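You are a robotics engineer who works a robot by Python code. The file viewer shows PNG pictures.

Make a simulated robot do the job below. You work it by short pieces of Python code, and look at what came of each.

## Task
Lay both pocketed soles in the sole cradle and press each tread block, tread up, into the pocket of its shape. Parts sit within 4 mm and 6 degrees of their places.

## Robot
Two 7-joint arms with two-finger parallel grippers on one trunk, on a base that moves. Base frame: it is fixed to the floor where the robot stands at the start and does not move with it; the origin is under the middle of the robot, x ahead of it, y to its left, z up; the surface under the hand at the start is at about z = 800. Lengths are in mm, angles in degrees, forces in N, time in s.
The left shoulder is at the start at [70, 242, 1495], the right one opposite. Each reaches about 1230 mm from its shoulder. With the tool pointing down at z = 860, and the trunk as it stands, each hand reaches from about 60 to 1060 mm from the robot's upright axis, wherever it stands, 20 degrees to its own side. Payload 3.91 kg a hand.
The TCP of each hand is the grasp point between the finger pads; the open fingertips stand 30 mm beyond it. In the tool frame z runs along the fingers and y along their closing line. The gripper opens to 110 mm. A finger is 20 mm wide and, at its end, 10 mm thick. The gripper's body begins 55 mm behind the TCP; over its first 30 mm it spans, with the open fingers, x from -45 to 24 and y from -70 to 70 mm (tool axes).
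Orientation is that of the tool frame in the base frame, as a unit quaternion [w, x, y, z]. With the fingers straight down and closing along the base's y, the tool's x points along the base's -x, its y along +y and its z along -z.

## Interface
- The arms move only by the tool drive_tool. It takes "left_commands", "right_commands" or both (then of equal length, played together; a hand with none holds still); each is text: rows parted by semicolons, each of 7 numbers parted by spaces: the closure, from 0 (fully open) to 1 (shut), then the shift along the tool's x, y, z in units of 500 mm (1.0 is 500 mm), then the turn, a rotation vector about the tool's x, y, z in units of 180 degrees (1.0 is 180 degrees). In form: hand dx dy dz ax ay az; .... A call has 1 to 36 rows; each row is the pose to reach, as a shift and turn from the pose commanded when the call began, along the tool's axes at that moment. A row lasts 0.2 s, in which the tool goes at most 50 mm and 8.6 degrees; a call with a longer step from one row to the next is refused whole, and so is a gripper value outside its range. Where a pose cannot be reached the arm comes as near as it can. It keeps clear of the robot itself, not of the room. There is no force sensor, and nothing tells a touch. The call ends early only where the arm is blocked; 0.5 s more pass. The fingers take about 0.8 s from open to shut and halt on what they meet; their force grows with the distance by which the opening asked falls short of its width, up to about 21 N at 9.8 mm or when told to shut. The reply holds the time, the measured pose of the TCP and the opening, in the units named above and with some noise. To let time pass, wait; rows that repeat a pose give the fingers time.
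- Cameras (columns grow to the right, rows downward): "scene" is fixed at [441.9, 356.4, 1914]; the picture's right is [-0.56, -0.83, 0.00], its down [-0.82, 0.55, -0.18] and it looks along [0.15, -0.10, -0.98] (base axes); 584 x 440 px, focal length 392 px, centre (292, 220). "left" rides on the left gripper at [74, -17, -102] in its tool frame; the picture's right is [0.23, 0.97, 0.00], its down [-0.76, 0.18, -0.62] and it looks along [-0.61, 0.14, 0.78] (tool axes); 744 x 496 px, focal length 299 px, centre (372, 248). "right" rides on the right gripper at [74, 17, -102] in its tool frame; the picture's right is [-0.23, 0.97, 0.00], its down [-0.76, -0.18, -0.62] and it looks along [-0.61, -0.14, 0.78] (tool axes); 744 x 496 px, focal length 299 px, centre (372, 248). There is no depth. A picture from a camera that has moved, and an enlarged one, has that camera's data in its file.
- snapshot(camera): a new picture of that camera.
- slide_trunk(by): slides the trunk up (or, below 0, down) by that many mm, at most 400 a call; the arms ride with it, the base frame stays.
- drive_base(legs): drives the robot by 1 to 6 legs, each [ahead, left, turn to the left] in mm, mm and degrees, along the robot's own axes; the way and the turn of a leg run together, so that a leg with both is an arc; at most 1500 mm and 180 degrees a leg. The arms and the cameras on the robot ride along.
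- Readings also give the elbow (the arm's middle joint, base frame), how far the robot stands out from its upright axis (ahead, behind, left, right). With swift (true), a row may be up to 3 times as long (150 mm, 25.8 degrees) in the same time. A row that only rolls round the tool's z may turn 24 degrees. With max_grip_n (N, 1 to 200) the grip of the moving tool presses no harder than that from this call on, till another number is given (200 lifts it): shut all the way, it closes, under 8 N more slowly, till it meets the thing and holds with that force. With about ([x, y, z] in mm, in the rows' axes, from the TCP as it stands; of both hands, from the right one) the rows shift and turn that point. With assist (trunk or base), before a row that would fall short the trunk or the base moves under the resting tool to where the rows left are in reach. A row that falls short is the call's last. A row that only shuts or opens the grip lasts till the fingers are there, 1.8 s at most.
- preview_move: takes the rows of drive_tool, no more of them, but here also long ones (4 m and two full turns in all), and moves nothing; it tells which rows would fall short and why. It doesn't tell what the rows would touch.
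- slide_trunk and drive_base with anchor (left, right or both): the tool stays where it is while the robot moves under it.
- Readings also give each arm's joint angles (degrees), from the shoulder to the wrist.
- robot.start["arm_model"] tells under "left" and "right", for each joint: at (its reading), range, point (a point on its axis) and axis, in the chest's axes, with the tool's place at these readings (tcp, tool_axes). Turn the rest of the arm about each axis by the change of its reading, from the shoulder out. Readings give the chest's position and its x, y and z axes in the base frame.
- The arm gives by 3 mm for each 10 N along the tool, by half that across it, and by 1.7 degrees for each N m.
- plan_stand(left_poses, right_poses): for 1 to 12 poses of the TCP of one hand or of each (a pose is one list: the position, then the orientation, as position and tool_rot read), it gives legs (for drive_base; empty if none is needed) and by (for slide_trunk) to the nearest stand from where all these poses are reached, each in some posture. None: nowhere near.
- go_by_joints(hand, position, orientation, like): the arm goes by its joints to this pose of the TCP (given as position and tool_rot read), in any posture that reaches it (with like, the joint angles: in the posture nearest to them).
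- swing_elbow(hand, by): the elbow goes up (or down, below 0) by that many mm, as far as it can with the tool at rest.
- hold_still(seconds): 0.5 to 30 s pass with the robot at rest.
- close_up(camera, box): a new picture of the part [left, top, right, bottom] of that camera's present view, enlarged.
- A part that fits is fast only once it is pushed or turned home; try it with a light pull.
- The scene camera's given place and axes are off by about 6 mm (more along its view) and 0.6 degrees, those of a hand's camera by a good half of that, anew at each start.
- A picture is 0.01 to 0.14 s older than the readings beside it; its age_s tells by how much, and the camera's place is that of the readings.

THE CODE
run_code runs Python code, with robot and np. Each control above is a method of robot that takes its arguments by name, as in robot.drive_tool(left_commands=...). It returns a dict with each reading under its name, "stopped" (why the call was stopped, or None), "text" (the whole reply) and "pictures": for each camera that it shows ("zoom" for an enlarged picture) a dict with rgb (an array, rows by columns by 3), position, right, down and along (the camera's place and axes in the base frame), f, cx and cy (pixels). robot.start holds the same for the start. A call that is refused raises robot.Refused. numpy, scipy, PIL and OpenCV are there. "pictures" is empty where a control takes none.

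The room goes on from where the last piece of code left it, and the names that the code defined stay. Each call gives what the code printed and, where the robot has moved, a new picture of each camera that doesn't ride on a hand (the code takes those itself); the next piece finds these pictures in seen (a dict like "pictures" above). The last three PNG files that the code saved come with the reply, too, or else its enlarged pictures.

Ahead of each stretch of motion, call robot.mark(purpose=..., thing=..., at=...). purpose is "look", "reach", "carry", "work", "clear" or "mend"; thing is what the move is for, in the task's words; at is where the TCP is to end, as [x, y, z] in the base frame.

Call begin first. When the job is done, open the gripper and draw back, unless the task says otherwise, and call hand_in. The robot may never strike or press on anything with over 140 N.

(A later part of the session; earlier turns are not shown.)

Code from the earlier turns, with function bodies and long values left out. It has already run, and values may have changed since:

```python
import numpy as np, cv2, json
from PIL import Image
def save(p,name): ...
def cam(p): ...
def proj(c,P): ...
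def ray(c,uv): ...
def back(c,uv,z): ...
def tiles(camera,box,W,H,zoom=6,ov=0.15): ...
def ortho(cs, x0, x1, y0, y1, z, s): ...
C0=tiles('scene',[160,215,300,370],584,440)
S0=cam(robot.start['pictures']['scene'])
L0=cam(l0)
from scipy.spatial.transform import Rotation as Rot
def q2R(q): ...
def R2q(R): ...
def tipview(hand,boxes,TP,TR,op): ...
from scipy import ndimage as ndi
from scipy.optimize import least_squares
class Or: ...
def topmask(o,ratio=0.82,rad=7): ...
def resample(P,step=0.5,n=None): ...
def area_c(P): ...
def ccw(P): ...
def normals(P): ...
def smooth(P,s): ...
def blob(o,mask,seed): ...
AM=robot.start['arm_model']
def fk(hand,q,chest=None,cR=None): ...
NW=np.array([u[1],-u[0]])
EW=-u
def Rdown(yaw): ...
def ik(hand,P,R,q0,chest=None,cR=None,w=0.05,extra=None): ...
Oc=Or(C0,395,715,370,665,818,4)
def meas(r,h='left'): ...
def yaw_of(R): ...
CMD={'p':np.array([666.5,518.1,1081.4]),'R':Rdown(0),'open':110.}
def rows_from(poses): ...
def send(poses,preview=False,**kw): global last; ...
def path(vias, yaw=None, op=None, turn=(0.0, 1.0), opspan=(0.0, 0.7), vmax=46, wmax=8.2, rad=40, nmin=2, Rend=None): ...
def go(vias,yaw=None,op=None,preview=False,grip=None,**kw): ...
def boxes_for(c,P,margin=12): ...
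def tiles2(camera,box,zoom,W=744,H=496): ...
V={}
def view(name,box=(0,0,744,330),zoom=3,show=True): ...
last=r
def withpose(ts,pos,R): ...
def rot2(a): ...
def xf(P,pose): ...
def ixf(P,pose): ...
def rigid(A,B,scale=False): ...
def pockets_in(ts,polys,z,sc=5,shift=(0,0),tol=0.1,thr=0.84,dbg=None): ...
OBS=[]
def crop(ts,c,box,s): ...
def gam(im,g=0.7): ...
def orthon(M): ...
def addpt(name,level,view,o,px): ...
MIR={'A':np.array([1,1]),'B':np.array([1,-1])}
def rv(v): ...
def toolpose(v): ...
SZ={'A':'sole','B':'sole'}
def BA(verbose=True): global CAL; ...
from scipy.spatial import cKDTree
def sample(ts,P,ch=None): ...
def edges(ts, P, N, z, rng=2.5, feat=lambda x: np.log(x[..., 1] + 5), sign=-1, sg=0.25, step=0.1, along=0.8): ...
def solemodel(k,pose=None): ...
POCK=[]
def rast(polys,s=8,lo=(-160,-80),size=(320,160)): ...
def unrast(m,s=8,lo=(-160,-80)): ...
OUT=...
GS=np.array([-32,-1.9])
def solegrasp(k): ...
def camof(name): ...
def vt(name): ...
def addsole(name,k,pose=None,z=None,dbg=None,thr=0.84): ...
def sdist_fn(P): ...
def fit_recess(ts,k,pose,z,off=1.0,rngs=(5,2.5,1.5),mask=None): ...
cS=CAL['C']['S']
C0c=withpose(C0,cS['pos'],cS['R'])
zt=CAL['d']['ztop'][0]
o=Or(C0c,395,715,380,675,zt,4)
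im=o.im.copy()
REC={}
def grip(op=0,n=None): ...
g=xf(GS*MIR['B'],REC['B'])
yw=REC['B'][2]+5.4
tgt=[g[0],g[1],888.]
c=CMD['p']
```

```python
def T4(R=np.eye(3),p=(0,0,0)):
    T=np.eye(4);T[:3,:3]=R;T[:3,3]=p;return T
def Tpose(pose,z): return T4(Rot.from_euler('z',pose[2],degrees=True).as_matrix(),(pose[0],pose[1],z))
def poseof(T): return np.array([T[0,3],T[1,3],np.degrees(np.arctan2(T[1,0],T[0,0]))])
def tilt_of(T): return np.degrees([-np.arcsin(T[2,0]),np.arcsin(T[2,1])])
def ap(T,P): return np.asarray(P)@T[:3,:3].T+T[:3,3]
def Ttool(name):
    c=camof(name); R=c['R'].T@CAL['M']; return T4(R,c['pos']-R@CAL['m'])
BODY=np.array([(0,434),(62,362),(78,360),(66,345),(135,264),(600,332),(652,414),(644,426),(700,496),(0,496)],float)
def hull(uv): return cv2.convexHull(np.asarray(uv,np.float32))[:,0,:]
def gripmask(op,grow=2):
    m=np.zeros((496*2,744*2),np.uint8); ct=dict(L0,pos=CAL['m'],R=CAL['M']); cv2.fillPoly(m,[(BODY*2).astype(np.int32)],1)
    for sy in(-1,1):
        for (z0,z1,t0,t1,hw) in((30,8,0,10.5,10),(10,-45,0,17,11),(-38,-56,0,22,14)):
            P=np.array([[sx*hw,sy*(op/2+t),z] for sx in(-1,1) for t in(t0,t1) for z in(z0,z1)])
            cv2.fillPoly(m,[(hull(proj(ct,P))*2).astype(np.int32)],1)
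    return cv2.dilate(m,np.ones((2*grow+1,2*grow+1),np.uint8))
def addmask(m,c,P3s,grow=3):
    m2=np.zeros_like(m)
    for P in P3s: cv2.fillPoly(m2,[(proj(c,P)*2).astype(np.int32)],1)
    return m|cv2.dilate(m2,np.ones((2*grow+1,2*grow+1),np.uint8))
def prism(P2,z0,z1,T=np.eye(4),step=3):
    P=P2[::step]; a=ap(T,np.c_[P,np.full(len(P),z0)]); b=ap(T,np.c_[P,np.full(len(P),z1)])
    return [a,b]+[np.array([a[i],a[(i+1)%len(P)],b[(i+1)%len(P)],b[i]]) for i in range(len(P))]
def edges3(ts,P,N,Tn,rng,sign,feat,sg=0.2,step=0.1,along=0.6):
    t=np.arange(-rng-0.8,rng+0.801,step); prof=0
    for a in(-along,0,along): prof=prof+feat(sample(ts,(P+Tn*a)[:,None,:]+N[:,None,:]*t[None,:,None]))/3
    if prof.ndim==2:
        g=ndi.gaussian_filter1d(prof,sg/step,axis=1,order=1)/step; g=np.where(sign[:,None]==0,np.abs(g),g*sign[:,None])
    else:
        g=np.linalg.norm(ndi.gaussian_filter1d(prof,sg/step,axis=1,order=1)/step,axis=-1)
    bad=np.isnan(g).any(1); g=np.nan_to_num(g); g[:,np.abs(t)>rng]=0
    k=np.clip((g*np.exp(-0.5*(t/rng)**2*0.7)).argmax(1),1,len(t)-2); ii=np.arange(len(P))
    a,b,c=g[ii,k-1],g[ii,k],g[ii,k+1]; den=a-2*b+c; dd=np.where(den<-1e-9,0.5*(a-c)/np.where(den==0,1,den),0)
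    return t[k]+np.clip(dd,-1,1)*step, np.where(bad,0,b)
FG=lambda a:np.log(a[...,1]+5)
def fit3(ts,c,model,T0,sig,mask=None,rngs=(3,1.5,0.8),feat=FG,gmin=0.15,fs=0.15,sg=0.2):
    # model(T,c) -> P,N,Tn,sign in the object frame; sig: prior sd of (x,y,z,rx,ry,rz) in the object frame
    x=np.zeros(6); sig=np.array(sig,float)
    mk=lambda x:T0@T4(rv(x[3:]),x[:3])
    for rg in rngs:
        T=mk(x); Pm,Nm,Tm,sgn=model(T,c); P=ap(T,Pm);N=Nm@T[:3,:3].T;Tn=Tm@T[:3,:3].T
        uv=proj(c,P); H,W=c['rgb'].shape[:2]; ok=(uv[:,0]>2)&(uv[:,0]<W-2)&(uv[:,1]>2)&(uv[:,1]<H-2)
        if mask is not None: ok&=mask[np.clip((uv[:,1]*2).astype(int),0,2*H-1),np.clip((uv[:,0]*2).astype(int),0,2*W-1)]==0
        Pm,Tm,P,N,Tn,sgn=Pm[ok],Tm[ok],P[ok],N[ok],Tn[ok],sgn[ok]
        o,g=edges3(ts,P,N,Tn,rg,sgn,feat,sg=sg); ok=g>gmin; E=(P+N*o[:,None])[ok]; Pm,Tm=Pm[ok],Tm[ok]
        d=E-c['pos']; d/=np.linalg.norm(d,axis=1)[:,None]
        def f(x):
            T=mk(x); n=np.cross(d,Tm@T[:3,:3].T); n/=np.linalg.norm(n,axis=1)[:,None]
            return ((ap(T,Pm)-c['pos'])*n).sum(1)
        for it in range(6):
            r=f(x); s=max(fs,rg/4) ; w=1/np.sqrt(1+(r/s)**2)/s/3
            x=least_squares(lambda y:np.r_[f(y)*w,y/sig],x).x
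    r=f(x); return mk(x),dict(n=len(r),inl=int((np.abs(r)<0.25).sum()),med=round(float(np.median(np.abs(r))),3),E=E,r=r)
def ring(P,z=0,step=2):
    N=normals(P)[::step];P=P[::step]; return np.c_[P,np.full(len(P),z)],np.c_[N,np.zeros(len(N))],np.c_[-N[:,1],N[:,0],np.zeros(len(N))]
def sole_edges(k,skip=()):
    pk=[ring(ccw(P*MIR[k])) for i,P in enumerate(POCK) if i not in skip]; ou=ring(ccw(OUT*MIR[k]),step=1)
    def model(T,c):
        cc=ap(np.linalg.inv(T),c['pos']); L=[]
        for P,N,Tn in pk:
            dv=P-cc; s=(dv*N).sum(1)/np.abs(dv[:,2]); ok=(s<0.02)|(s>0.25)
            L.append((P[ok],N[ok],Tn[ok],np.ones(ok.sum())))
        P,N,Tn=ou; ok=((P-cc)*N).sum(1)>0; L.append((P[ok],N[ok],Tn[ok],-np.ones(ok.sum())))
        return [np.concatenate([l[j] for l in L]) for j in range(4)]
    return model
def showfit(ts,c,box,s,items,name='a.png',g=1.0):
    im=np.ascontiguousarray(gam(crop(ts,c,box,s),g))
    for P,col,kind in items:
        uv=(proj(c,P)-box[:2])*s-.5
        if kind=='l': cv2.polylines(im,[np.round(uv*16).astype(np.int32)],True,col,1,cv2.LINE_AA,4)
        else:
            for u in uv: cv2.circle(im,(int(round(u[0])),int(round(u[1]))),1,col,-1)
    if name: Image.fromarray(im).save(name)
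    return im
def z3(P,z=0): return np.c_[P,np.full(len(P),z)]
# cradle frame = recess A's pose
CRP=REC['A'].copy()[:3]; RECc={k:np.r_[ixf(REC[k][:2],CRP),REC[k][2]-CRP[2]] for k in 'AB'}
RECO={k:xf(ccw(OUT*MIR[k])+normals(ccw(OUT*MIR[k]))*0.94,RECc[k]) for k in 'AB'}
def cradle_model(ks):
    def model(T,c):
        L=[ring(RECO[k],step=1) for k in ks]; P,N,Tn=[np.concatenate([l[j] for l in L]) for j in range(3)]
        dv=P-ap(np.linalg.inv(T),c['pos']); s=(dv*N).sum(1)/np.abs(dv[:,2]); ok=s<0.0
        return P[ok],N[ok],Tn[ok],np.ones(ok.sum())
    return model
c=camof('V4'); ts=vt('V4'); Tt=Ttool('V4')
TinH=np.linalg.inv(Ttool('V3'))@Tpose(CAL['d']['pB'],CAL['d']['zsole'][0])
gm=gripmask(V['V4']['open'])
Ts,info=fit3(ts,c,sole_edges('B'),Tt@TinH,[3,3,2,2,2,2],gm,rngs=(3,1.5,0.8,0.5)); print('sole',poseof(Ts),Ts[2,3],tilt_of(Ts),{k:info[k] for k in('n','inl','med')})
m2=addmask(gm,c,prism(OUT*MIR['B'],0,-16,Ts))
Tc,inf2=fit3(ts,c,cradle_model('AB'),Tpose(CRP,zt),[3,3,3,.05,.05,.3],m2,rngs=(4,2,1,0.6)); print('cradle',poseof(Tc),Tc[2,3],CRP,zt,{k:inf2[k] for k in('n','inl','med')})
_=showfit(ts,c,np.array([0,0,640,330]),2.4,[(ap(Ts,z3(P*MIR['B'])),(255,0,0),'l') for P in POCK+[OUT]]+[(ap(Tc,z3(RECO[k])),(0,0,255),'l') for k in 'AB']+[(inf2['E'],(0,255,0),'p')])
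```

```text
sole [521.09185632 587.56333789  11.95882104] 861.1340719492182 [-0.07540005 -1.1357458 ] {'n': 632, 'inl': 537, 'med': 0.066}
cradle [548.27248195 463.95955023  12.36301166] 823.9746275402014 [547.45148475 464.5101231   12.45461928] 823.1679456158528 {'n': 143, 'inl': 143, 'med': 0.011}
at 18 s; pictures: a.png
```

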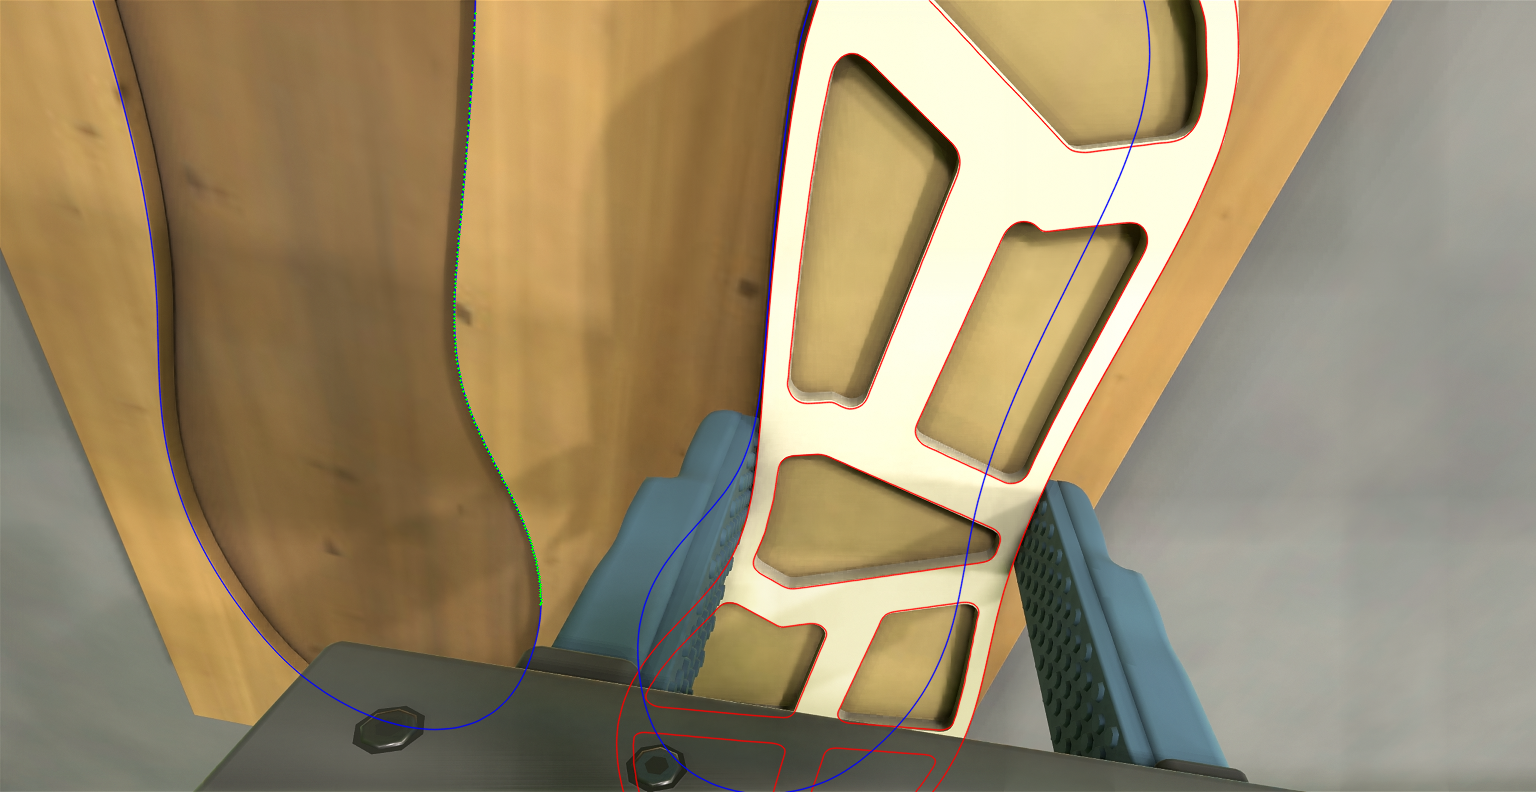

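```python
C1=tiles('scene',[150,215,300,370],584,440); T2=tiles('scene',[190,10,410,225],584,440)
C1c=withpose(C1,cS['pos'],cS['R'])
# outer rectangle in the cradle frame from the scene pictures
o=Or(C0c,395,715,380,675,zt,4); cFR=o.w([973,63]); Tcr=Tpose(CRP,zt)
ang=(REC['A'][2]+REC['B'][2])/2; ctr=(REC['A'][:2]+REC['B'][:2])/2
def rect(x,step=2.):
    c=np.array([[x[0],x[2]],[x[1],x[2]],[x[1],x[3]],[x[0],x[3]]]); P=[];N=[];S=[]
    for i,n in enumerate([(0,-1),(1,0),(0,1),(-1,0)]):
        a,b=c[i],c[(i+1)%4]; L=np.linalg.norm(b-a)
        for t in np.arange(3,L-3,step): P.append(a+(b-a)*t/L);N.append(n);S.append(i)
    return np.array(P),np.array(N,float),np.array(S)
q=ixf(cFR,np.r_[ctr,ang]); print(q); RX=np.array([-q[0]-7,q[0],q[1],-q[1]]); FY=lambda a:(a[...,0]-a[...,2])/(a.sum(-1)+20)*3+0.5*np.log(a[...,0]+10)
for rg in(8,2,1):
    P,N,S=rect(RX); 
    for i,j,sg_ in((0,2,-1),(1,1,1),(2,3,1),(3,0,-1)):
        oo=np.concatenate([(lambda og:og[0][og[1]>0.3])(edges(tt,xf(P[S==i],np.r_[ctr,ang]),N[S==i]@rot2(ang).T,zt,rng=rg,feat=FY,sign=-1)) for tt in(C0c,C1c)])
        RX[j]+=sg_*np.median(oo)
        if rg==1: print(i,len(oo),np.percentile(oo,[10,50,90]).round(2))
print(RX,RX[1]-RX[0],RX[3]-RX[2])
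P,N,S=rect(RX); RECTP=ixf(xf(P,np.r_[ctr,ang]),CRP); RECTN=N@rot2(ang-CRP[2]).T
def cradle_model(ks):
    def model(T,c):
        cc=ap(np.linalg.inv(T),c['pos']); L=[]
        for k in ks:
            P,N,Tn=ring(RECO[k],step=1); ok=((P-cc)*N).sum(1)<0; L.append((P[ok],N[ok],Tn[ok],np.ones(ok.sum())))
        P=z3(RECTP);N=z3(RECTN);Tn=np.c_[-N[:,1],N[:,0],N[:,2]]; ok=((P-cc)*N).sum(1)>0; L.append((P[ok],N[ok],Tn[ok],-np.ones(ok.sum())))
        return [np.concatenate([l[j] for l in L]) for j in range(4)]
    return model
inf=lambda i:{k:i[k] for k in('n','inl','med')}
Tc,inf2=fit3(ts,c,cradle_model('AB'),Tpose(CRP,zt),[3,3,3,.1,.1,.3],m2,rngs=(4,2,1,0.6),feat=FY,gmin=0.1); print('cradle',poseof(Tc),Tc[2,3],tilt_of(Tc),inf(inf2))
tB=xf(RECc['B'][:2],poseof(Tc)); print('target',tB,poseof(Tc)[2]+RECc['B'][2],' sole',poseof(Ts))
# scene check of the held sole (toe half)
Ts2,i3=fit3(C1c,cS,sole_edges('B',skip=(0,1,2,3)),Ts,[3,3,.3,.3,.3,2],None,rngs=(3,1.5,0.8),fs=0.2); print('scene sole',poseof(Ts2),Ts2[2,3],inf(i3),'scene target',REC['B'])
print('toe pt hand',ap(Ts,[70,0,0])[:2]-xf([70,0],np.r_[tB,poseof(Tc)[2]+RECc['B'][2]]),'scene',ap(Ts2,[70,0,0])[:2]-xf([70,0],REC['B']))
_=showfit(C1c,cS,np.array([155,255,255,365]),8,[(ap(Ts2,z3(P*MIR['B'])),(255,0,0),'l') for P in POCK+[OUT]])
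```

```text
[ 141.32378225 -125.46199091]
0 286 [-0.06  0.    0.05]
1 209 [-0.08 -0.    0.06]
2 209 [-0.12 -0.    0.05]
3 246 [-0.06  0.    0.04]
[-148.81108588  142.15347136 -125.91527108  125.26906366] 290.9645572370981 251.18433473419213
cradle [549.4963376  463.71102578  12.44477385] 822.8180574639084 [0.03877349 0.2305246 ] {'n': 289, 'inl': 289, 'med': 0.037}
target [523.75216947 583.78893653] 11.825162200002168  sole [521.09185632 587.56333789  11.95882104]
scene sole [520.28334638 588.42549835  11.92151759] 861.1716444002725 {'n': 588, 'inl': 439, 'med': 0.138} scene target [521.6866834  584.58360832  11.83500763   0.94003356]
toe pt hand [-2.69402224  3.93417916] scene [-1.42521437  3.94529285]
at 18 s; pictures: a.png
```

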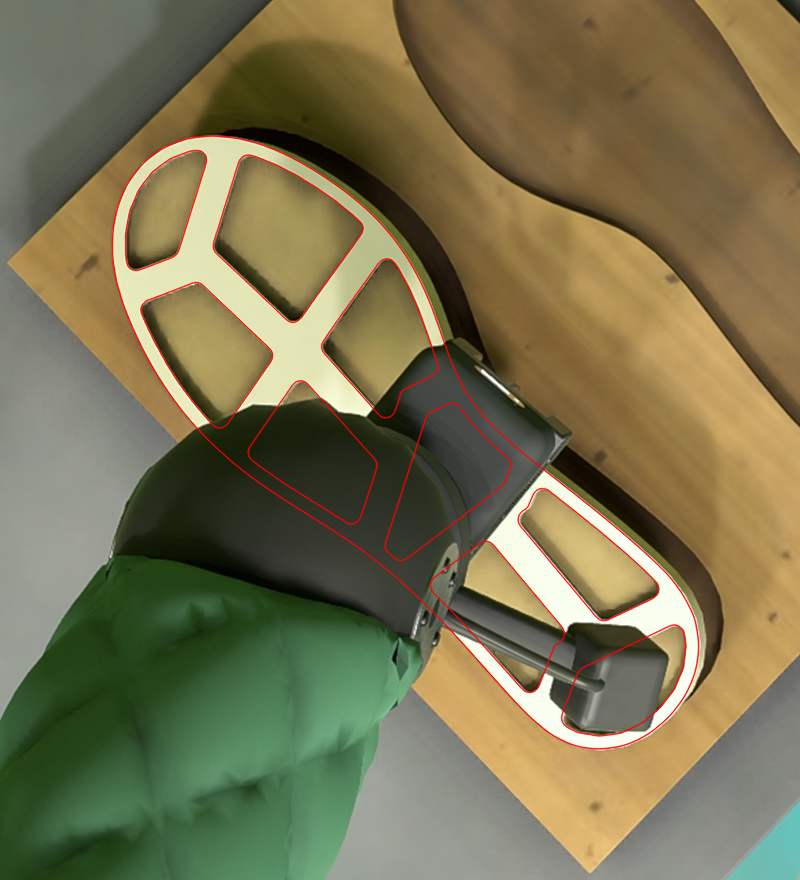

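```python
def sync(name=None):
    if name: T=Ttool(name); p,R=T[:3,3].copy(),T[:3,:3].copy()
    else: p,R=meas(last)
    y=yaw_of(R); y+=360*round((CMD['yaw']-y)/360); CMD['p']=p; CMD['yaw']=y; CMD['R']=Rdown(y)
sync('V4'); c=CMD['p'].copy(); d=np.array([1.7,-3.7,0])
r=go([c+d+[0,0,-13],c+d+[0,0,-28]],yaw=CMD['yaw']-0.1,turn=(0,0.4),vmax=10,rad=4)
v=view('V5',zoom=4)
c=camof('V5'); ts=vt('V5'); TinH=np.linalg.inv(Ttool('V4'))@Ts; gm=gripmask(v['open'])
Ts5,info=fit3(ts,c,sole_edges('B'),Ttool('V5')@TinH,[3,3,2,2,2,2],gm,rngs=(3,1.5,0.8,0.5)); print('sole',poseof(Ts5),Ts5[2,3],tilt_of(Ts5),inf(info))
m2=addmask(gm,c,prism(OUT*MIR['B'],0,-16,Ts5))
Tc5,inf2=fit3(ts,c,cradle_model('AB'),Tpose(CRP,zt),[3,3,3,.1,.1,.3],m2,rngs=(4,2,1,0.6),feat=FY,gmin=0.1); print('cradle',poseof(Tc5),Tc5[2,3],tilt_of(Tc5),inf(inf2), 'target',xf(RECc['B'][:2],poseof(Tc5)))
```

```text
t 18.8 rows 4 stopped None | pos [491.8 577.8 859.9] err [ 1.1 -0.9  2.8] yaw 17.14 roterr [ 0.13 -0.1   0.07] open 56.8 | q [-13.8, 87.7, -45.8, 117.2, 49.1, -41.5, 64.2] elbow [251.7, 780.2, 1442.8]
sole [523.49542722 582.95111404  11.71474365] 835.7505434510581 [-1.67753083e-04 -1.09107541e+00] {'n': 632, 'inl': 539, 'med': 0.066}
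cradle [549.99827868 463.66077694  12.34134652] 823.4644234622724 [0.10312182 0.14004868] {'n': 227, 'inl': 227, 'med': 0.027} target [524.4709107  583.78496404]
at 19 s; pictures: scene, v.png
```

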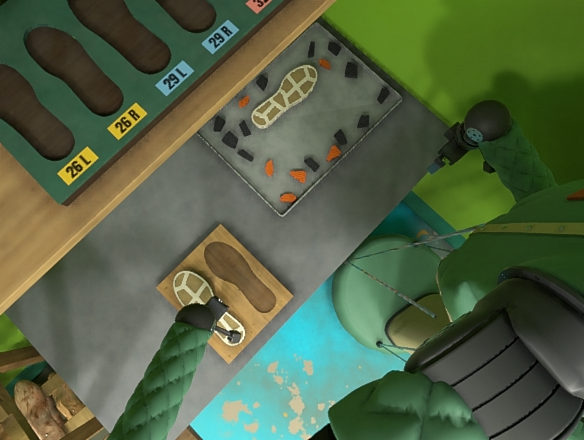

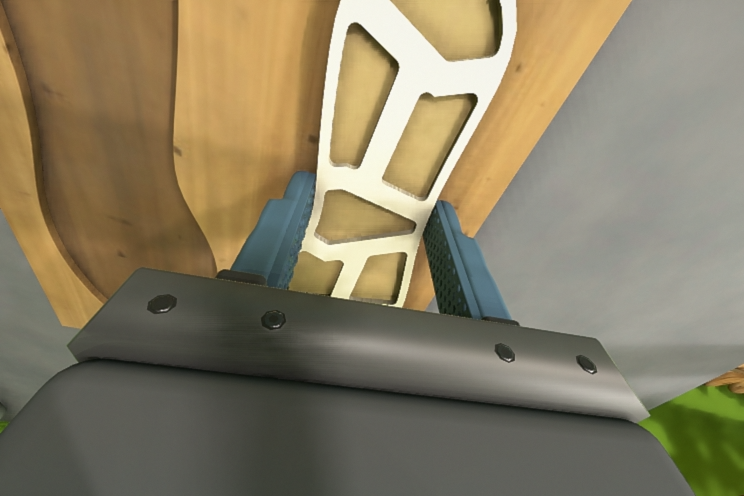

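```python
c3=camof('V3'); T3,i3=fit3(vt('V3'),c3,sole_edges('B'),Tpose(CAL['d']['pB'],CAL['d']['zsole'][0]),[3,3,2,2,2,2],gripmask(76),rngs=(2,1,0.5)); print('V3',poseof(T3),T3[2,3],tilt_of(T3),inf(i3))
C2=tiles('scene',[150,255,260,370],584,440); C2c=withpose(C2,cS['pos'],cS['R'])
Ts2,i3=fit3(C2c,cS,sole_edges('B',skip=(0,1,2,3)),Ts5,[3,3,.3,.3,.3,2],None,rngs=(3,1.5,0.8),fs=0.2); print('scene sole',poseof(Ts2),Ts2[2,3],inf(i3),'scene target',REC['B'])
_=showfit(C2c,cS,np.array([155,255,255,365]),8,[])
_=showfit(ts,c,np.array([250,0,560,260]),4,[],name='b.png')
```

```text
V3 [818.29718196   7.8669828  -78.98789711] 818.9865817434411 [ 0.18861277 -0.75786972] {'n': 714, 'inl': 623, 'med': 0.088}
scene sole [521.68781961 583.72788156  11.7981347 ] 835.809624590597 {'n': 581, 'inl': 415, 'med': 0.135} scene target [521.6866834  584.58360832  11.83500763   0.94003356]
at 19 s; pictures: a.png, b.png
```

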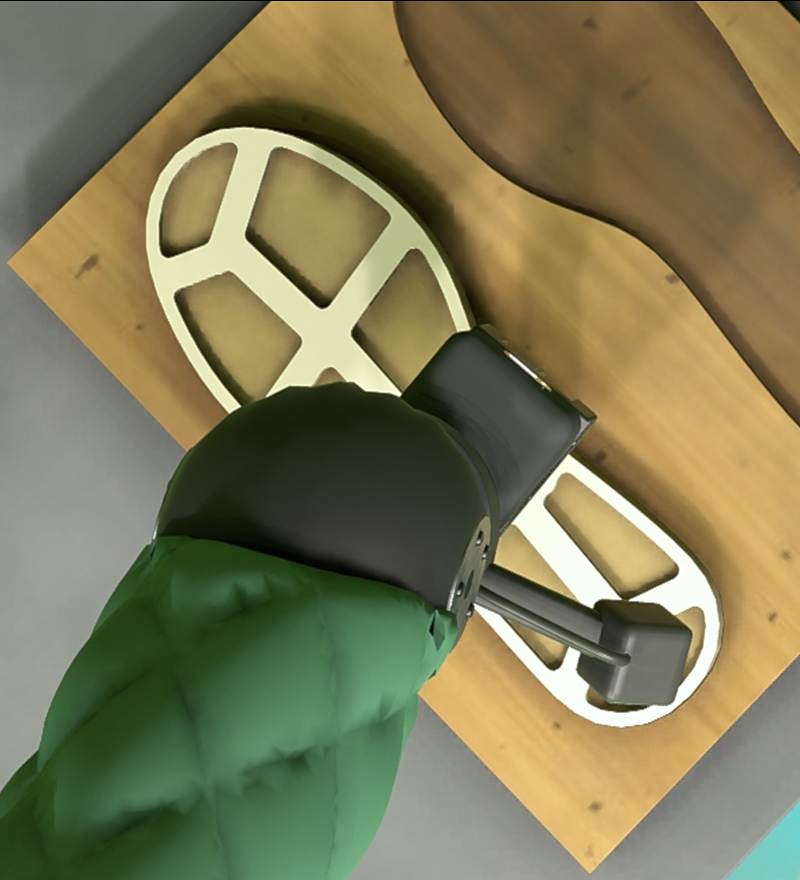

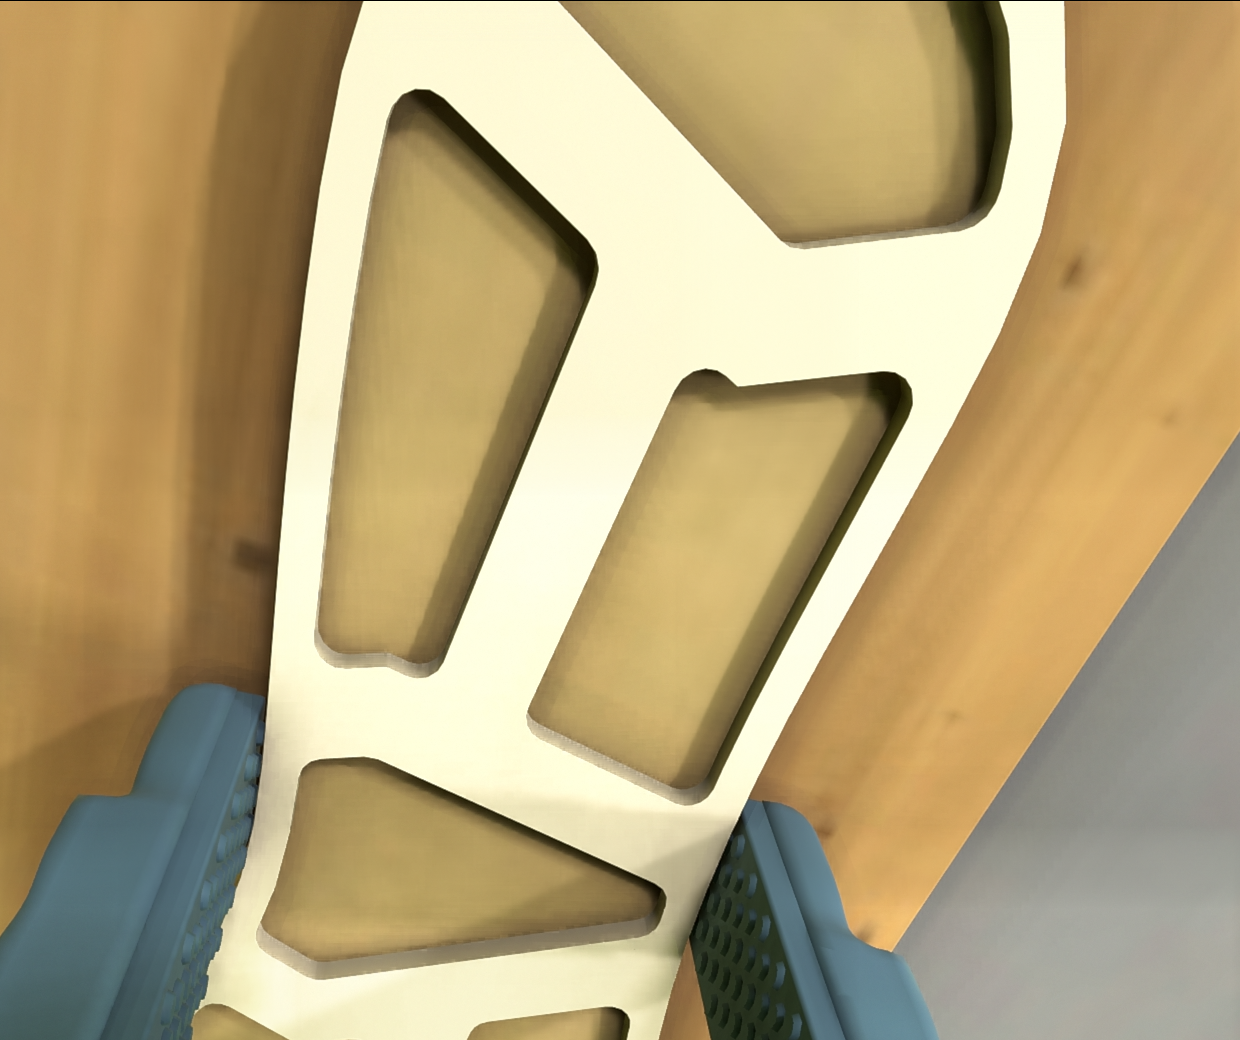

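```python
def jac(q,ch,cR):
    p,R,pts=fk('left',q,ch,cR); J=np.zeros((6,7))
    for i in range(7):
        dq=np.zeros(7);dq[i]=0.01; p2,R2,_=fk('left',q+dq,ch,cR); J[:3,i]=(p2-p)/0.01; J[3:,i]=Rot.from_matrix(R2@R.T).as_rotvec()*300/0.01
    return p,R,pts,J
def simik(q,poses,ch,cR,W=np.ones(7),k=0,qn=None):
    q=np.array(q,float); out=[]
    for P,Rr in poses:
        for it in range(4):
            p,R,pts,J=jac(q,ch,cR); e=np.r_[P-p,Rot.from_matrix(Rr@R.T).as_rotvec()*300]; Jp=np.diag(W)@np.linalg.pinv(J@np.diag(W))
            q=q+Jp@e
        out.append((q.copy(),fk('left',q,ch,cR)[2][3]))
    return out
ch=np.array(last['chest position']); cR=np.array(last['chest axes']).T
q3=[34.8,26.7,-67.6,95.0,41.7,-86.6,-13.7]; p3=fk('left',q3,ch,cR)[0]; print(p3)
a=np.array([813.4,38.6,842.3]); pp=[a+[0,0,73*t] for t in np.linspace(0,1,4)]+[a+[0,0,73]+(np.array([490,580,925])-a-[0,0,73])*t for t in np.linspace(0,1,16)]+[np.array([490,580,888.])]
yy=[-73.4]*4+list(np.linspace(-73.4,17.2,16))+[17.2]
o=simik(q3,[(p,Rdown(y)) for p,y in zip(pp,yy)],ch,cR); print(o[-1][0].round(),o[-1][1].round())
print(last['text'])
Image.fromarray(np.zeros((8,8,3),np.uint8)).save('a.png')
```

```text
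[804.06526505  38.87547375 851.99824036]
[-13.  90. -45. 118.  53. -41.  63.] [ 251.  784. 1468.]
t: 18.8
left_position: [491.8, 577.8, 859.9]
left_tool_rot: [0.001, -0.149, 0.989, 0.001]
left_opening: 56.8
left_joint angles: [-13.8, 87.7, -45.8, 117.2, 49.1, -41.5, 64.2]
left_elbow: [251.7, 780.2, 1442.8]
right_position: [495.9, -164.2, 963.9]
right_tool_rot: [0.0, -0.067, 0.998, -0.001]
right_opening: 110.1
right_joint angles: [-26.9, 3.8, -12.6, 139.7, -2.5, -112.4, 4.2]
right_elbow: [30.0, -268.3, 999.8]
left joints allow a turn about the tool's z of: [230.0, -110.0]
trunk travel left (down, up): [-940.0, 0.0]
robot x, y, heading: [169.6, 0.8, 0.2]
stands out: [391.0, 270.0, 870.0, 338.0]
chest position: [173.5, 5.8, 1495.8]
chest axes: [[1.0, 0.0001, -0.0021], [-0.0001, 1.0, -0.0043], [0.0021, 0.0043, 1.0]]
at 19 s; pictures: a.png
```

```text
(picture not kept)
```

```python
def room(poses,verbose=True):
    ch=np.array(last['chest position']); cR=np.array(last['chest axes']).T; q=np.array(last['left_joint angles'])
    off=fk('left',q,ch,cR)[0]-meas(last)[0]; o=simik(q,[(p+off,R) for p,R,_ in poses],ch,cR); worst=1e9; ws=1e9
    for (q,el),(p,R,_) in zip(o,poses):
        pts=fk('left',q,ch,cR)[2]-off; seg=pts[3]+(pts[5]-pts[3])*np.linspace(0,1,12)[:,None]
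        ws=min(ws,(np.hypot(np.maximum(715-seg[:,:2]@NW,0),np.maximum(1380-seg[:,2],0))-70).min())
        G=p+np.array([[x,y,-60] for x in(-45,24) for y in(-70,70)]+[[100,-40,-102],[100,5,-102]])@R.T
        worst=min(worst,1076-(G[:,:2]@NW).max(),430-(G[:,:2]@EW).max(),1076-60-p[:2]@NW,430-60-p[:2]@EW)
    rg=np.array(AM['left']['range']); Q=np.array([q for q,_ in o]); lim=np.minimum(Q-rg[:,0],rg[:,1]-Q).min(0)
    if verbose: print('shelf gap %.0f wall gap %.0f limit gaps'%(ws,worst),lim.round().tolist(),'end elbow',o[-1][1].round())
    return ws,worst,lim
sync(); CMD['p']=np.array([491.8,577.6,859.9])
robot.mark(purpose='clear',thing='pocketed sole in the cradle',at=[492,578,900])
r=grip(72)
g,yw=solegrasp('A'); tgt=[g[0],g[1],841.5]; c=CMD['p'].copy()
poses,_=path([[c[0],c[1],915],[g[0],g[1],915],tgt],yaw=yw,turn=(0.08,0.88)); room(poses); print(len(poses),tgt,yw)
Image.fromarray(cam(robot.snapshot(camera='left')['pictures']['left'])['rgb']).save('v.png')
```

```text
t 19.5 rows 1 stopped None | pos [491.1 577.6 858.8] err [-0.7  0.  -1.1] yaw 17.14 roterr [0.11 0.02 0.  ] open 72.2 | q [-13.8, 87.6, -45.8, 117.2, 49.3, -41.6, 64.1] elbow [256.7, 780.1, 1443.7]
shelf gap 145 wall gap 88 limit gaps [52.0, 48.0, 83.0, 21.0, 111.0, 25.0, 108.0] end elbow [ 565.  438. 1118.]
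18 [np.float64(917.5236623376073), np.float64(88.6806204349187), 841.5] -84.22873001350048
at 20 s; pictures: scene, v.png
```

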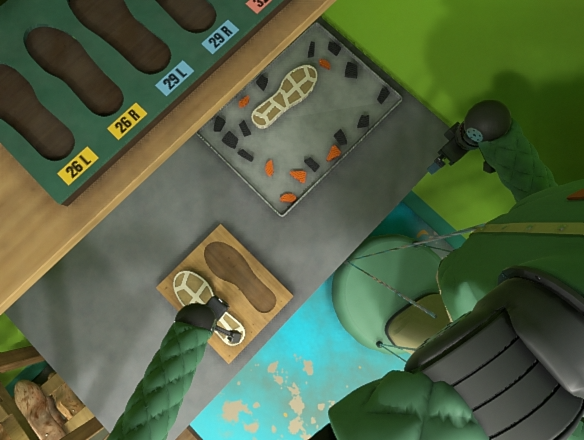

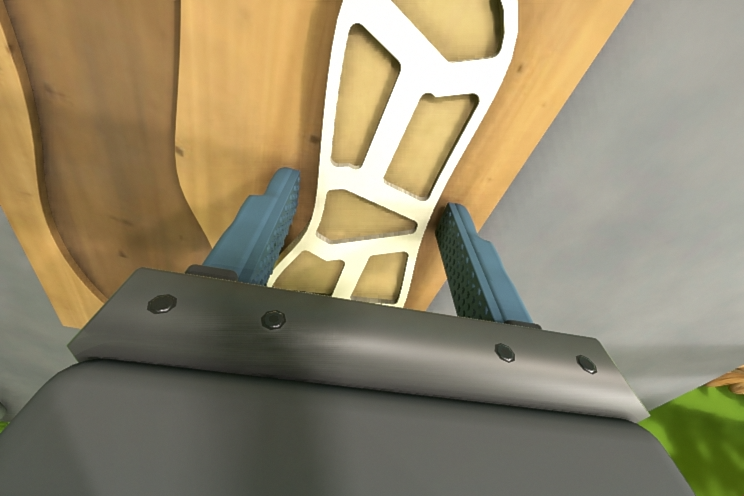

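```python
v=view('V6',zoom=3,show=False)
import inspect
def path(vias,yaw=None,op=None,turn=(0.0,1.0),opspan=(0.0,0.7),vmax=47,wmax=8.3,rad=40,head=(0.5,),tail=(0.6,0.3,0.1),Rend=None,start=None):
    S_=CMD if start is None else start
    P=[S_['p']]+[np.array(v,float) for v in vias]; pts=[P[0]]
    for i in range(1,len(P)-1):
        a,b,c=P[i-1],P[i],P[i+1]; la,lc=np.linalg.norm(a-b),np.linalg.norm(c-b)
        ra=min(rad,la*(0.6 if i==1 else 0.5)); rc=min(rad,lc*(0.6 if i==len(P)-2 else 0.5))
        s=b+(a-b)/max(la,1e-6)*ra; e=b+(c-b)/max(lc,1e-6)*rc
        for t in np.linspace(0,1,20): pts.append((1-t)**2*s+2*t*(1-t)*b+t*t*e)
    pts.append(P[-1]); pts=np.array(pts)
    d=np.r_[0,np.cumsum(np.linalg.norm(np.diff(pts,axis=0),axis=1))]+np.arange(len(pts))*1e-9
    u=np.linspace(0,1,800); X=np.stack([np.interp(u*d[-1],d,pts[:,k]) for k in range(3)],-1)
    y0=S_['yaw']; yaw=y0 if yaw is None else yaw
    g=np.clip((u-turn[0])/(turn[1]-turn[0]),0,1); Y=y0+(yaw-y0)*g
    cost=np.r_[0,np.cumsum(np.maximum(np.linalg.norm(np.diff(X,axis=0),axis=1)/vmax,np.abs(np.diff(Y))/wmax))]+u*1e-9
    tot=cost[-1]; n=max(0,int(np.ceil(tot-sum(head)-sum(tail))))
    w=np.r_[head,np.ones(n),tail]; cs=np.cumsum(w)/w.sum()*tot; o0=S_['open']; op=o0 if op is None else op
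    tilt0=Rot.from_matrix(S_['R']@Rdown(y0).T).as_rotvec(); tilt1=np.zeros(3) if Rend is None else Rot.from_matrix(Rend@Rdown(yaw).T).as_rotvec()
    out=[]
    for c in cs:
        uu=np.interp(c,cost,u); p=np.array([np.interp(uu,u,X[:,k]) for k in range(3)])
        oo=o0+(op-o0)*np.clip((uu-opspan[0])/(opspan[1]-opspan[0]),0,1)
        out.append((p,Rot.from_rotvec(tilt0+(tilt1-tilt0)*uu).as_matrix()@Rdown(np.interp(uu,u,Y)),oo))
    return out,yaw
CMD['p']=np.array([491.4,577.6,859.0]); c=CMD['p'].copy()
robot.mark(purpose='reach',thing='far pocketed sole',at=[float(x) for x in tgt])
r=go([[c[0],c[1],915],[g[0],g[1],915],tgt],yaw=yw,turn=(0.08,0.88))
v=view('V7',zoom=3)
addsole('V7','A')
```

```text
t 23.6 rows 19 stopped None | pos [918.3  89.5 842.5] err [0.8 0.8 1. ] yaw -84.09 roterr [-0.16 -0.01  0.14] open 72.2 | q [39.5, 25.6, -64.5, 82.9, 46.1, -83.3, -34.6] elbow [573.9, 444.2, 1120.3]
V7 A {1: [0.1, 1.0], 2: [0.1, 1.1]}
at 24 s; pictures: scene, v.png
```

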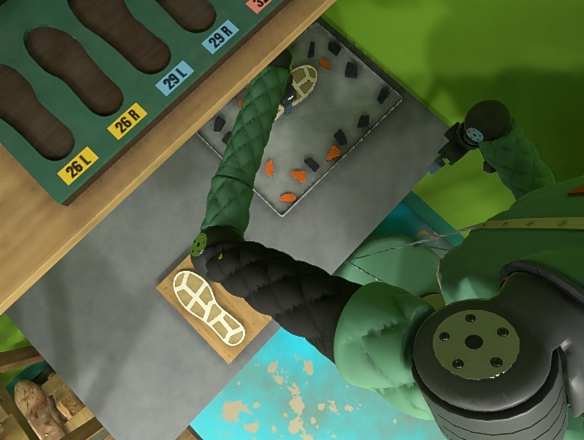

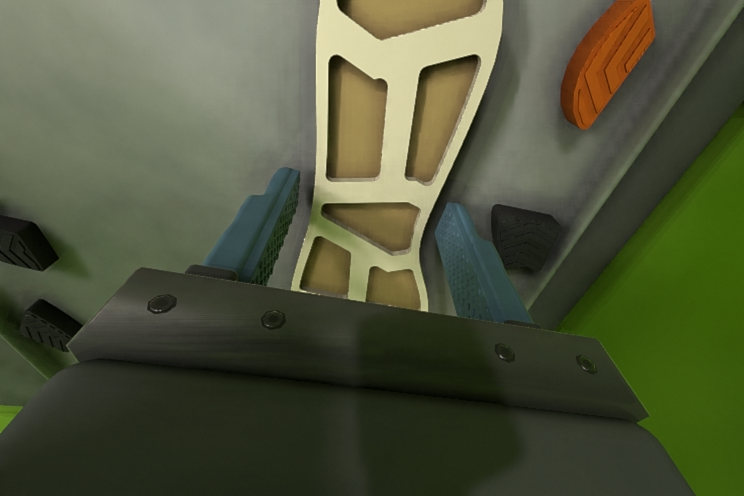

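```python
C3=tiles('scene',[150,255,260,370],584,440)
r=grip(0)
g=xf(GS*MIR['A'],REC['A']); yw=REC['A'][2]-5.4
tgt=[g[0],g[1],878.]
robot.mark(purpose='carry',thing='pocketed sole to the sole cradle',at=[float(g[0]),float(g[1]),858.])
c=CMD['p'].copy()
r=go([[c[0],c[1],915],[g[0],g[1],925],tgt],yaw=yw,turn=(0.08,0.88))
v=view('V8',zoom=4)
```

```text
t 24.7 rows 1 stopped None | pos [919.9  88.2 844.4] err [ 2.4 -0.5  2.9] yaw -84.00 roterr [ 0.09 -0.24  0.23] open 56.7 | q [39.6, 25.6, -64.6, 83.1, 45.7, -83.3, -34.3] elbow [571.7, 444.3, 1117.6]
t 28.7 rows 17 stopped None | pos [516.9 454.1 877.3] err [ 0.3 -1.7 -0.7] yaw 7.00 roterr [ 0.13 -0.22 -0.06] open 56.7 | q [-13.3, 76.2, -38.8, 125.0, 42.8, -60.2, 58.7] elbow [233.4, 761.0, 1343.5]
at 29 s; pictures: scene, v.png
```

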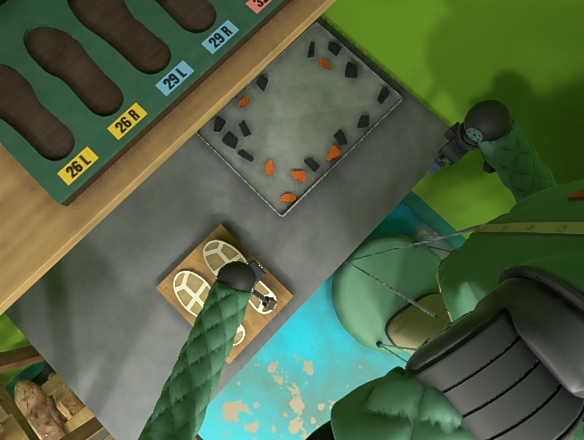

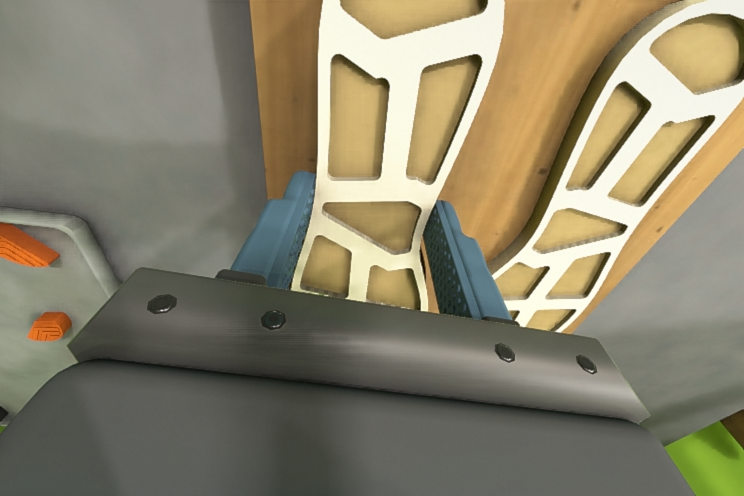

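```python
T3=tiles('scene',[190,10,410,225],584,440); C4=tiles('scene',[160,215,300,370],584,440); C4c=withpose(C4,cS['pos'],cS['R'])
T7,i7=fit3(vt('V7'),camof('V7'),sole_edges('A'),Tpose(CAL['d']['pA'],CAL['d']['zsole'][0]),[3,3,2,.3,.3,2],gripmask(72),rngs=(2,1,0.5)); print('V7',poseof(T7),T7[2,3],tilt_of(T7),inf(i7))
TinH=np.linalg.inv(Ttool('V7'))@T7; print('in hand before',TinH[:3,3])
c=camof('V8'); ts=vt('V8'); gm=gripmask(V['V8']['open'])
Ts8,info=fit3(ts,c,sole_edges('A'),Ttool('V8')@TinH,[3,3,2,1,1,2],gm,rngs=(3,1.5,0.8,0.5)); print('sole',poseof(Ts8),Ts8[2,3],tilt_of(Ts8),inf(info), 'in hand',(np.linalg.inv(Ttool('V8'))@Ts8)[:3,3])
m2=addmask(gm,c,prism(OUT*MIR['A'],0,-16,Ts8))
TB,ib=fit3(withpose(C3,cS['pos'],cS['R']),cS,sole_edges('B'),Tpose(REC['B'],835),[3,3,.3,.1,.1,2],None,rngs=(3,1.5,0.8),fs=0.2); print('scene B',poseof(TB),TB[2,3],inf(ib),REC['B'])
TB8,ib=fit3(ts,c,sole_edges('B'),TB,[3,3,3,.1,.1,.3],m2,rngs=(3,1.5,0.8,0.5)); print('hand B',poseof(TB8),TB8[2,3],tilt_of(TB8),inf(ib))
m3=addmask(m2,c,prism(OUT*MIR['B'],0,-11,TB8))
Tc8,inf2=fit3(ts,c,cradle_model('A'),Tpose(CRP,zt),[3,3,3,.1,.1,.3],m3,rngs=(4,2,1,0.6),feat=FY,gmin=0.1); print('cradle',poseof(Tc8),Tc8[2,3],tilt_of(Tc8),inf(inf2))
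Ts2,i3=fit3(C4c,cS,sole_edges('A',skip=(1,2,3)),Ts8,[3,3,.3,.3,.3,2],None,rngs=(3,1.5,0.8),fs=0.2); print('scene sole',poseof(Ts2),Ts2[2,3],inf(i3),'scene target',REC['A'])
print('offset by hand',poseof(Ts8)-(REC['A'][:3]+poseof(TB8)-poseof(TB)),'by scene',poseof(Ts2)-REC['A'][:3])
_=showfit(ts,c,np.array([230,0,744,340]),2.8,[(ap(T,z3(P*MIR[k])),(255,0,0),'l') for P in POCK+[OUT] for T,k in((Ts8,'A'),(TB8,'B'))])
```

```text
V7 [925.85248446  58.32452864 -78.89491879] 819.2357391394856 [-0.10423888 -0.11189812] {'n': 718, 'inl': 629, 'med': 0.097}
in hand before [-31.54566362   4.17483178  23.40093498]
sole [547.28242109 462.39282478  11.88630098] 853.3987302169871 [-0.38634766 -0.53777087] {'n': 642, 'inl': 574, 'med': 0.101} in hand [-31.29979244   4.44326628  24.04223337]
scene B [521.84654585 583.80499085  11.77937547] 834.9712729535266 {'n': 1020, 'inl': 814, 'med': 0.123} [521.6866834  584.58360832  11.83500763   0.94003356]
hand B [523.13736487 583.94529042  11.85130993] 834.4894642642968 [-0.1026748  -0.17645522] {'n': 878, 'inl': 795, 'med': 0.095}
cradle [547.30566671 465.18739096  12.49788365] 822.4717854419956 [-0.03737553 -0.00120724] {'n': 118, 'inl': 118, 'med': 0.013}
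scene sole [545.88224517 462.24287807  11.81954026] 853.4555814210901 {'n': 508, 'inl': 439, 'med': 0.118} scene target [547.45148475 464.5101231   12.45461928   0.93906438]
offset by hand [-1.45988268 -2.25759789 -0.64025276] by scene [-1.56923959 -2.26724503 -0.63507902]
at 29 s; pictures: a.png
```

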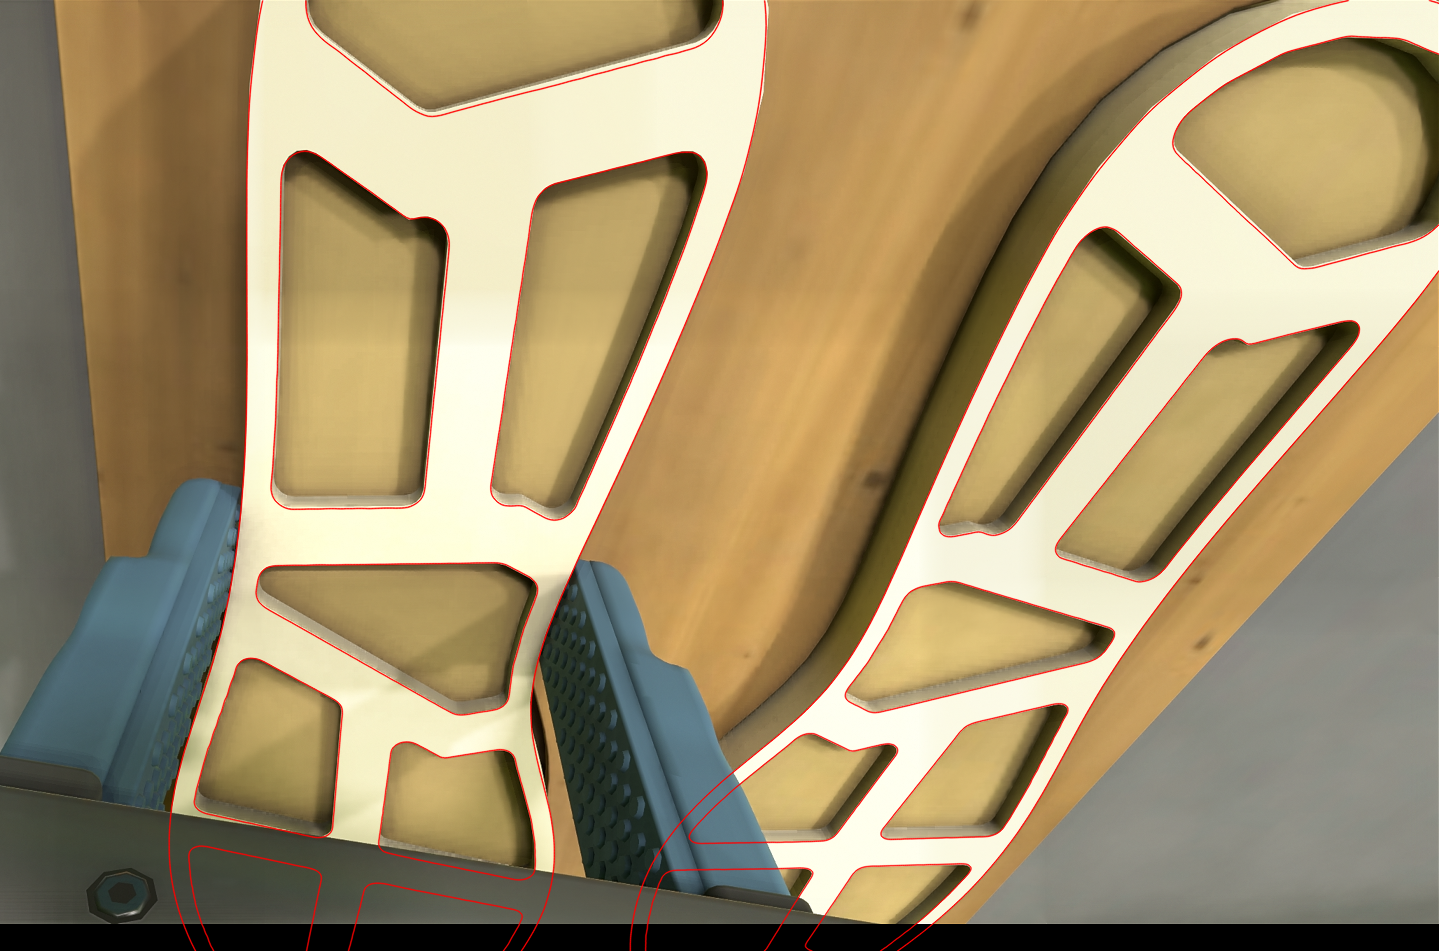

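```python
c=CMD['p'].copy(); d=np.array([1.6,1.9,0])
r=go([c+d+[0,0,-9],c+d+[0,0,-19.7]],yaw=CMD['yaw']+0.64,turn=(0,0.4),vmax=10,rad=3,tail=(0.5,0.25))
v=view('V9',zoom=4)
c=camof('V9'); ts=vt('V9'); TinH=np.linalg.inv(Ttool('V8'))@Ts8; gm=gripmask(v['open'])
Ts9,info=fit3(ts,c,sole_edges('A'),Ttool('V9')@TinH,[3,3,2,1,1,2],gm,rngs=(3,1.5,0.8,0.5)); print('sole',poseof(Ts9),Ts9[2,3],tilt_of(Ts9),inf(info))
m2=addmask(gm,c,prism(OUT*MIR['A'],0,-16,Ts9))
TB9,ib=fit3(ts,c,sole_edges('B'),TB8,[3,3,3,.1,.1,.3],m2,rngs=(3,1.5,0.8,0.5)); print('hand B',poseof(TB9),TB9[2,3],tilt_of(TB9),inf(ib))
print('offset by hand',poseof(Ts9)-(REC['A'][:3]+poseof(TB9)-poseof(TB)),Ts9[2,3]-TB9[2,3])
print('tool move by vision',(Ttool('V9')[:3,3]-TB9[:3,3])-(Ttool('V8')[:3,3]-TB8[:3,3]))
```

```text
t 29.6 rows 4 stopped None | pos [517.3 454.8 861.7] err [-0.9 -2.9  3.4] yaw 7.57 roterr [ 0.24 -0.1  -0.13] open 56.7 | q [-13.2, 74.7, -39.1, 123.1, 42.2, -59.8, 58.3] elbow [232.6, 757.7, 1329.3]
sole [547.96748556 463.68973564  12.49435311] 837.0750894590469 [ 0.61803084 -0.49691868] {'n': 643, 'inl': 575, 'med': 0.1}
hand B [522.71252723 582.80116155  11.82444856] 835.3575834773104 [-0.0984109  -0.19544896] {'n': 766, 'inl': 721, 'med': 0.088}
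offset by hand [-0.34998058  0.18344184 -0.00533926] 1.7175059817365081
tool move by vision [  1.15683647   2.12380294 -16.79348807]
at 30 s; pictures: scene, v.png
```

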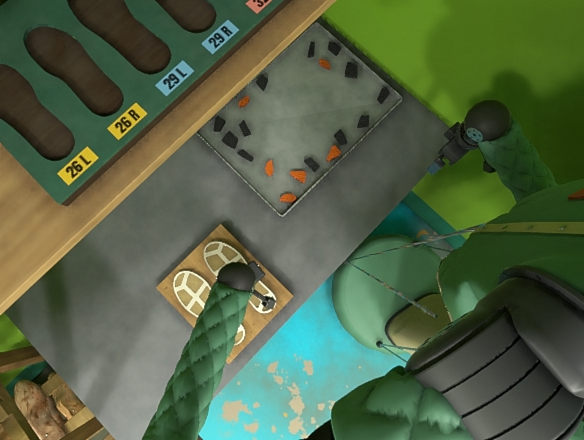

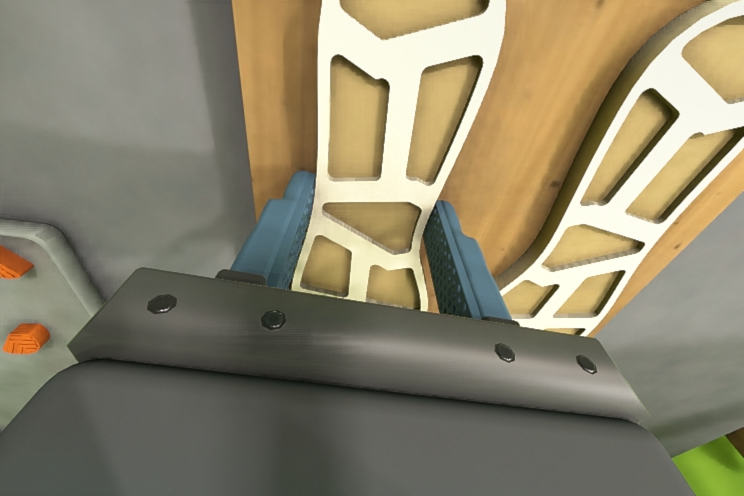

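```python
C5=tiles('scene',[190,230,290,325],584,440); C5c=withpose(C5,cS['pos'],cS['R'])
Ts2,i3=fit3(C5c,cS,sole_edges('A',skip=(1,2,3)),Ts9,[3,3,.3,.3,.3,2],None,rngs=(3,1.5,0.8),fs=0.2); print('scene sole',poseof(Ts2),Ts2[2,3],inf(i3),'scene target',REC['A'])
_=showfit(C5c,cS,np.array([195,230,290,325]),10,[(ap(Tpose(CRP,zt),z3(RECO['A'])),(0,0,255),'l')])
_=showfit(C5c,cS,np.array([245,280,290,325]),16,[],name='b.png')
```

```text
scene sole [546.89091333 464.55382151  12.44780368] 837.0866919127558 {'n': 532, 'inl': 427, 'med': 0.131} scene target [547.45148475 464.5101231   12.45461928   0.93906438]
at 30 s; pictures: a.png, b.png
```

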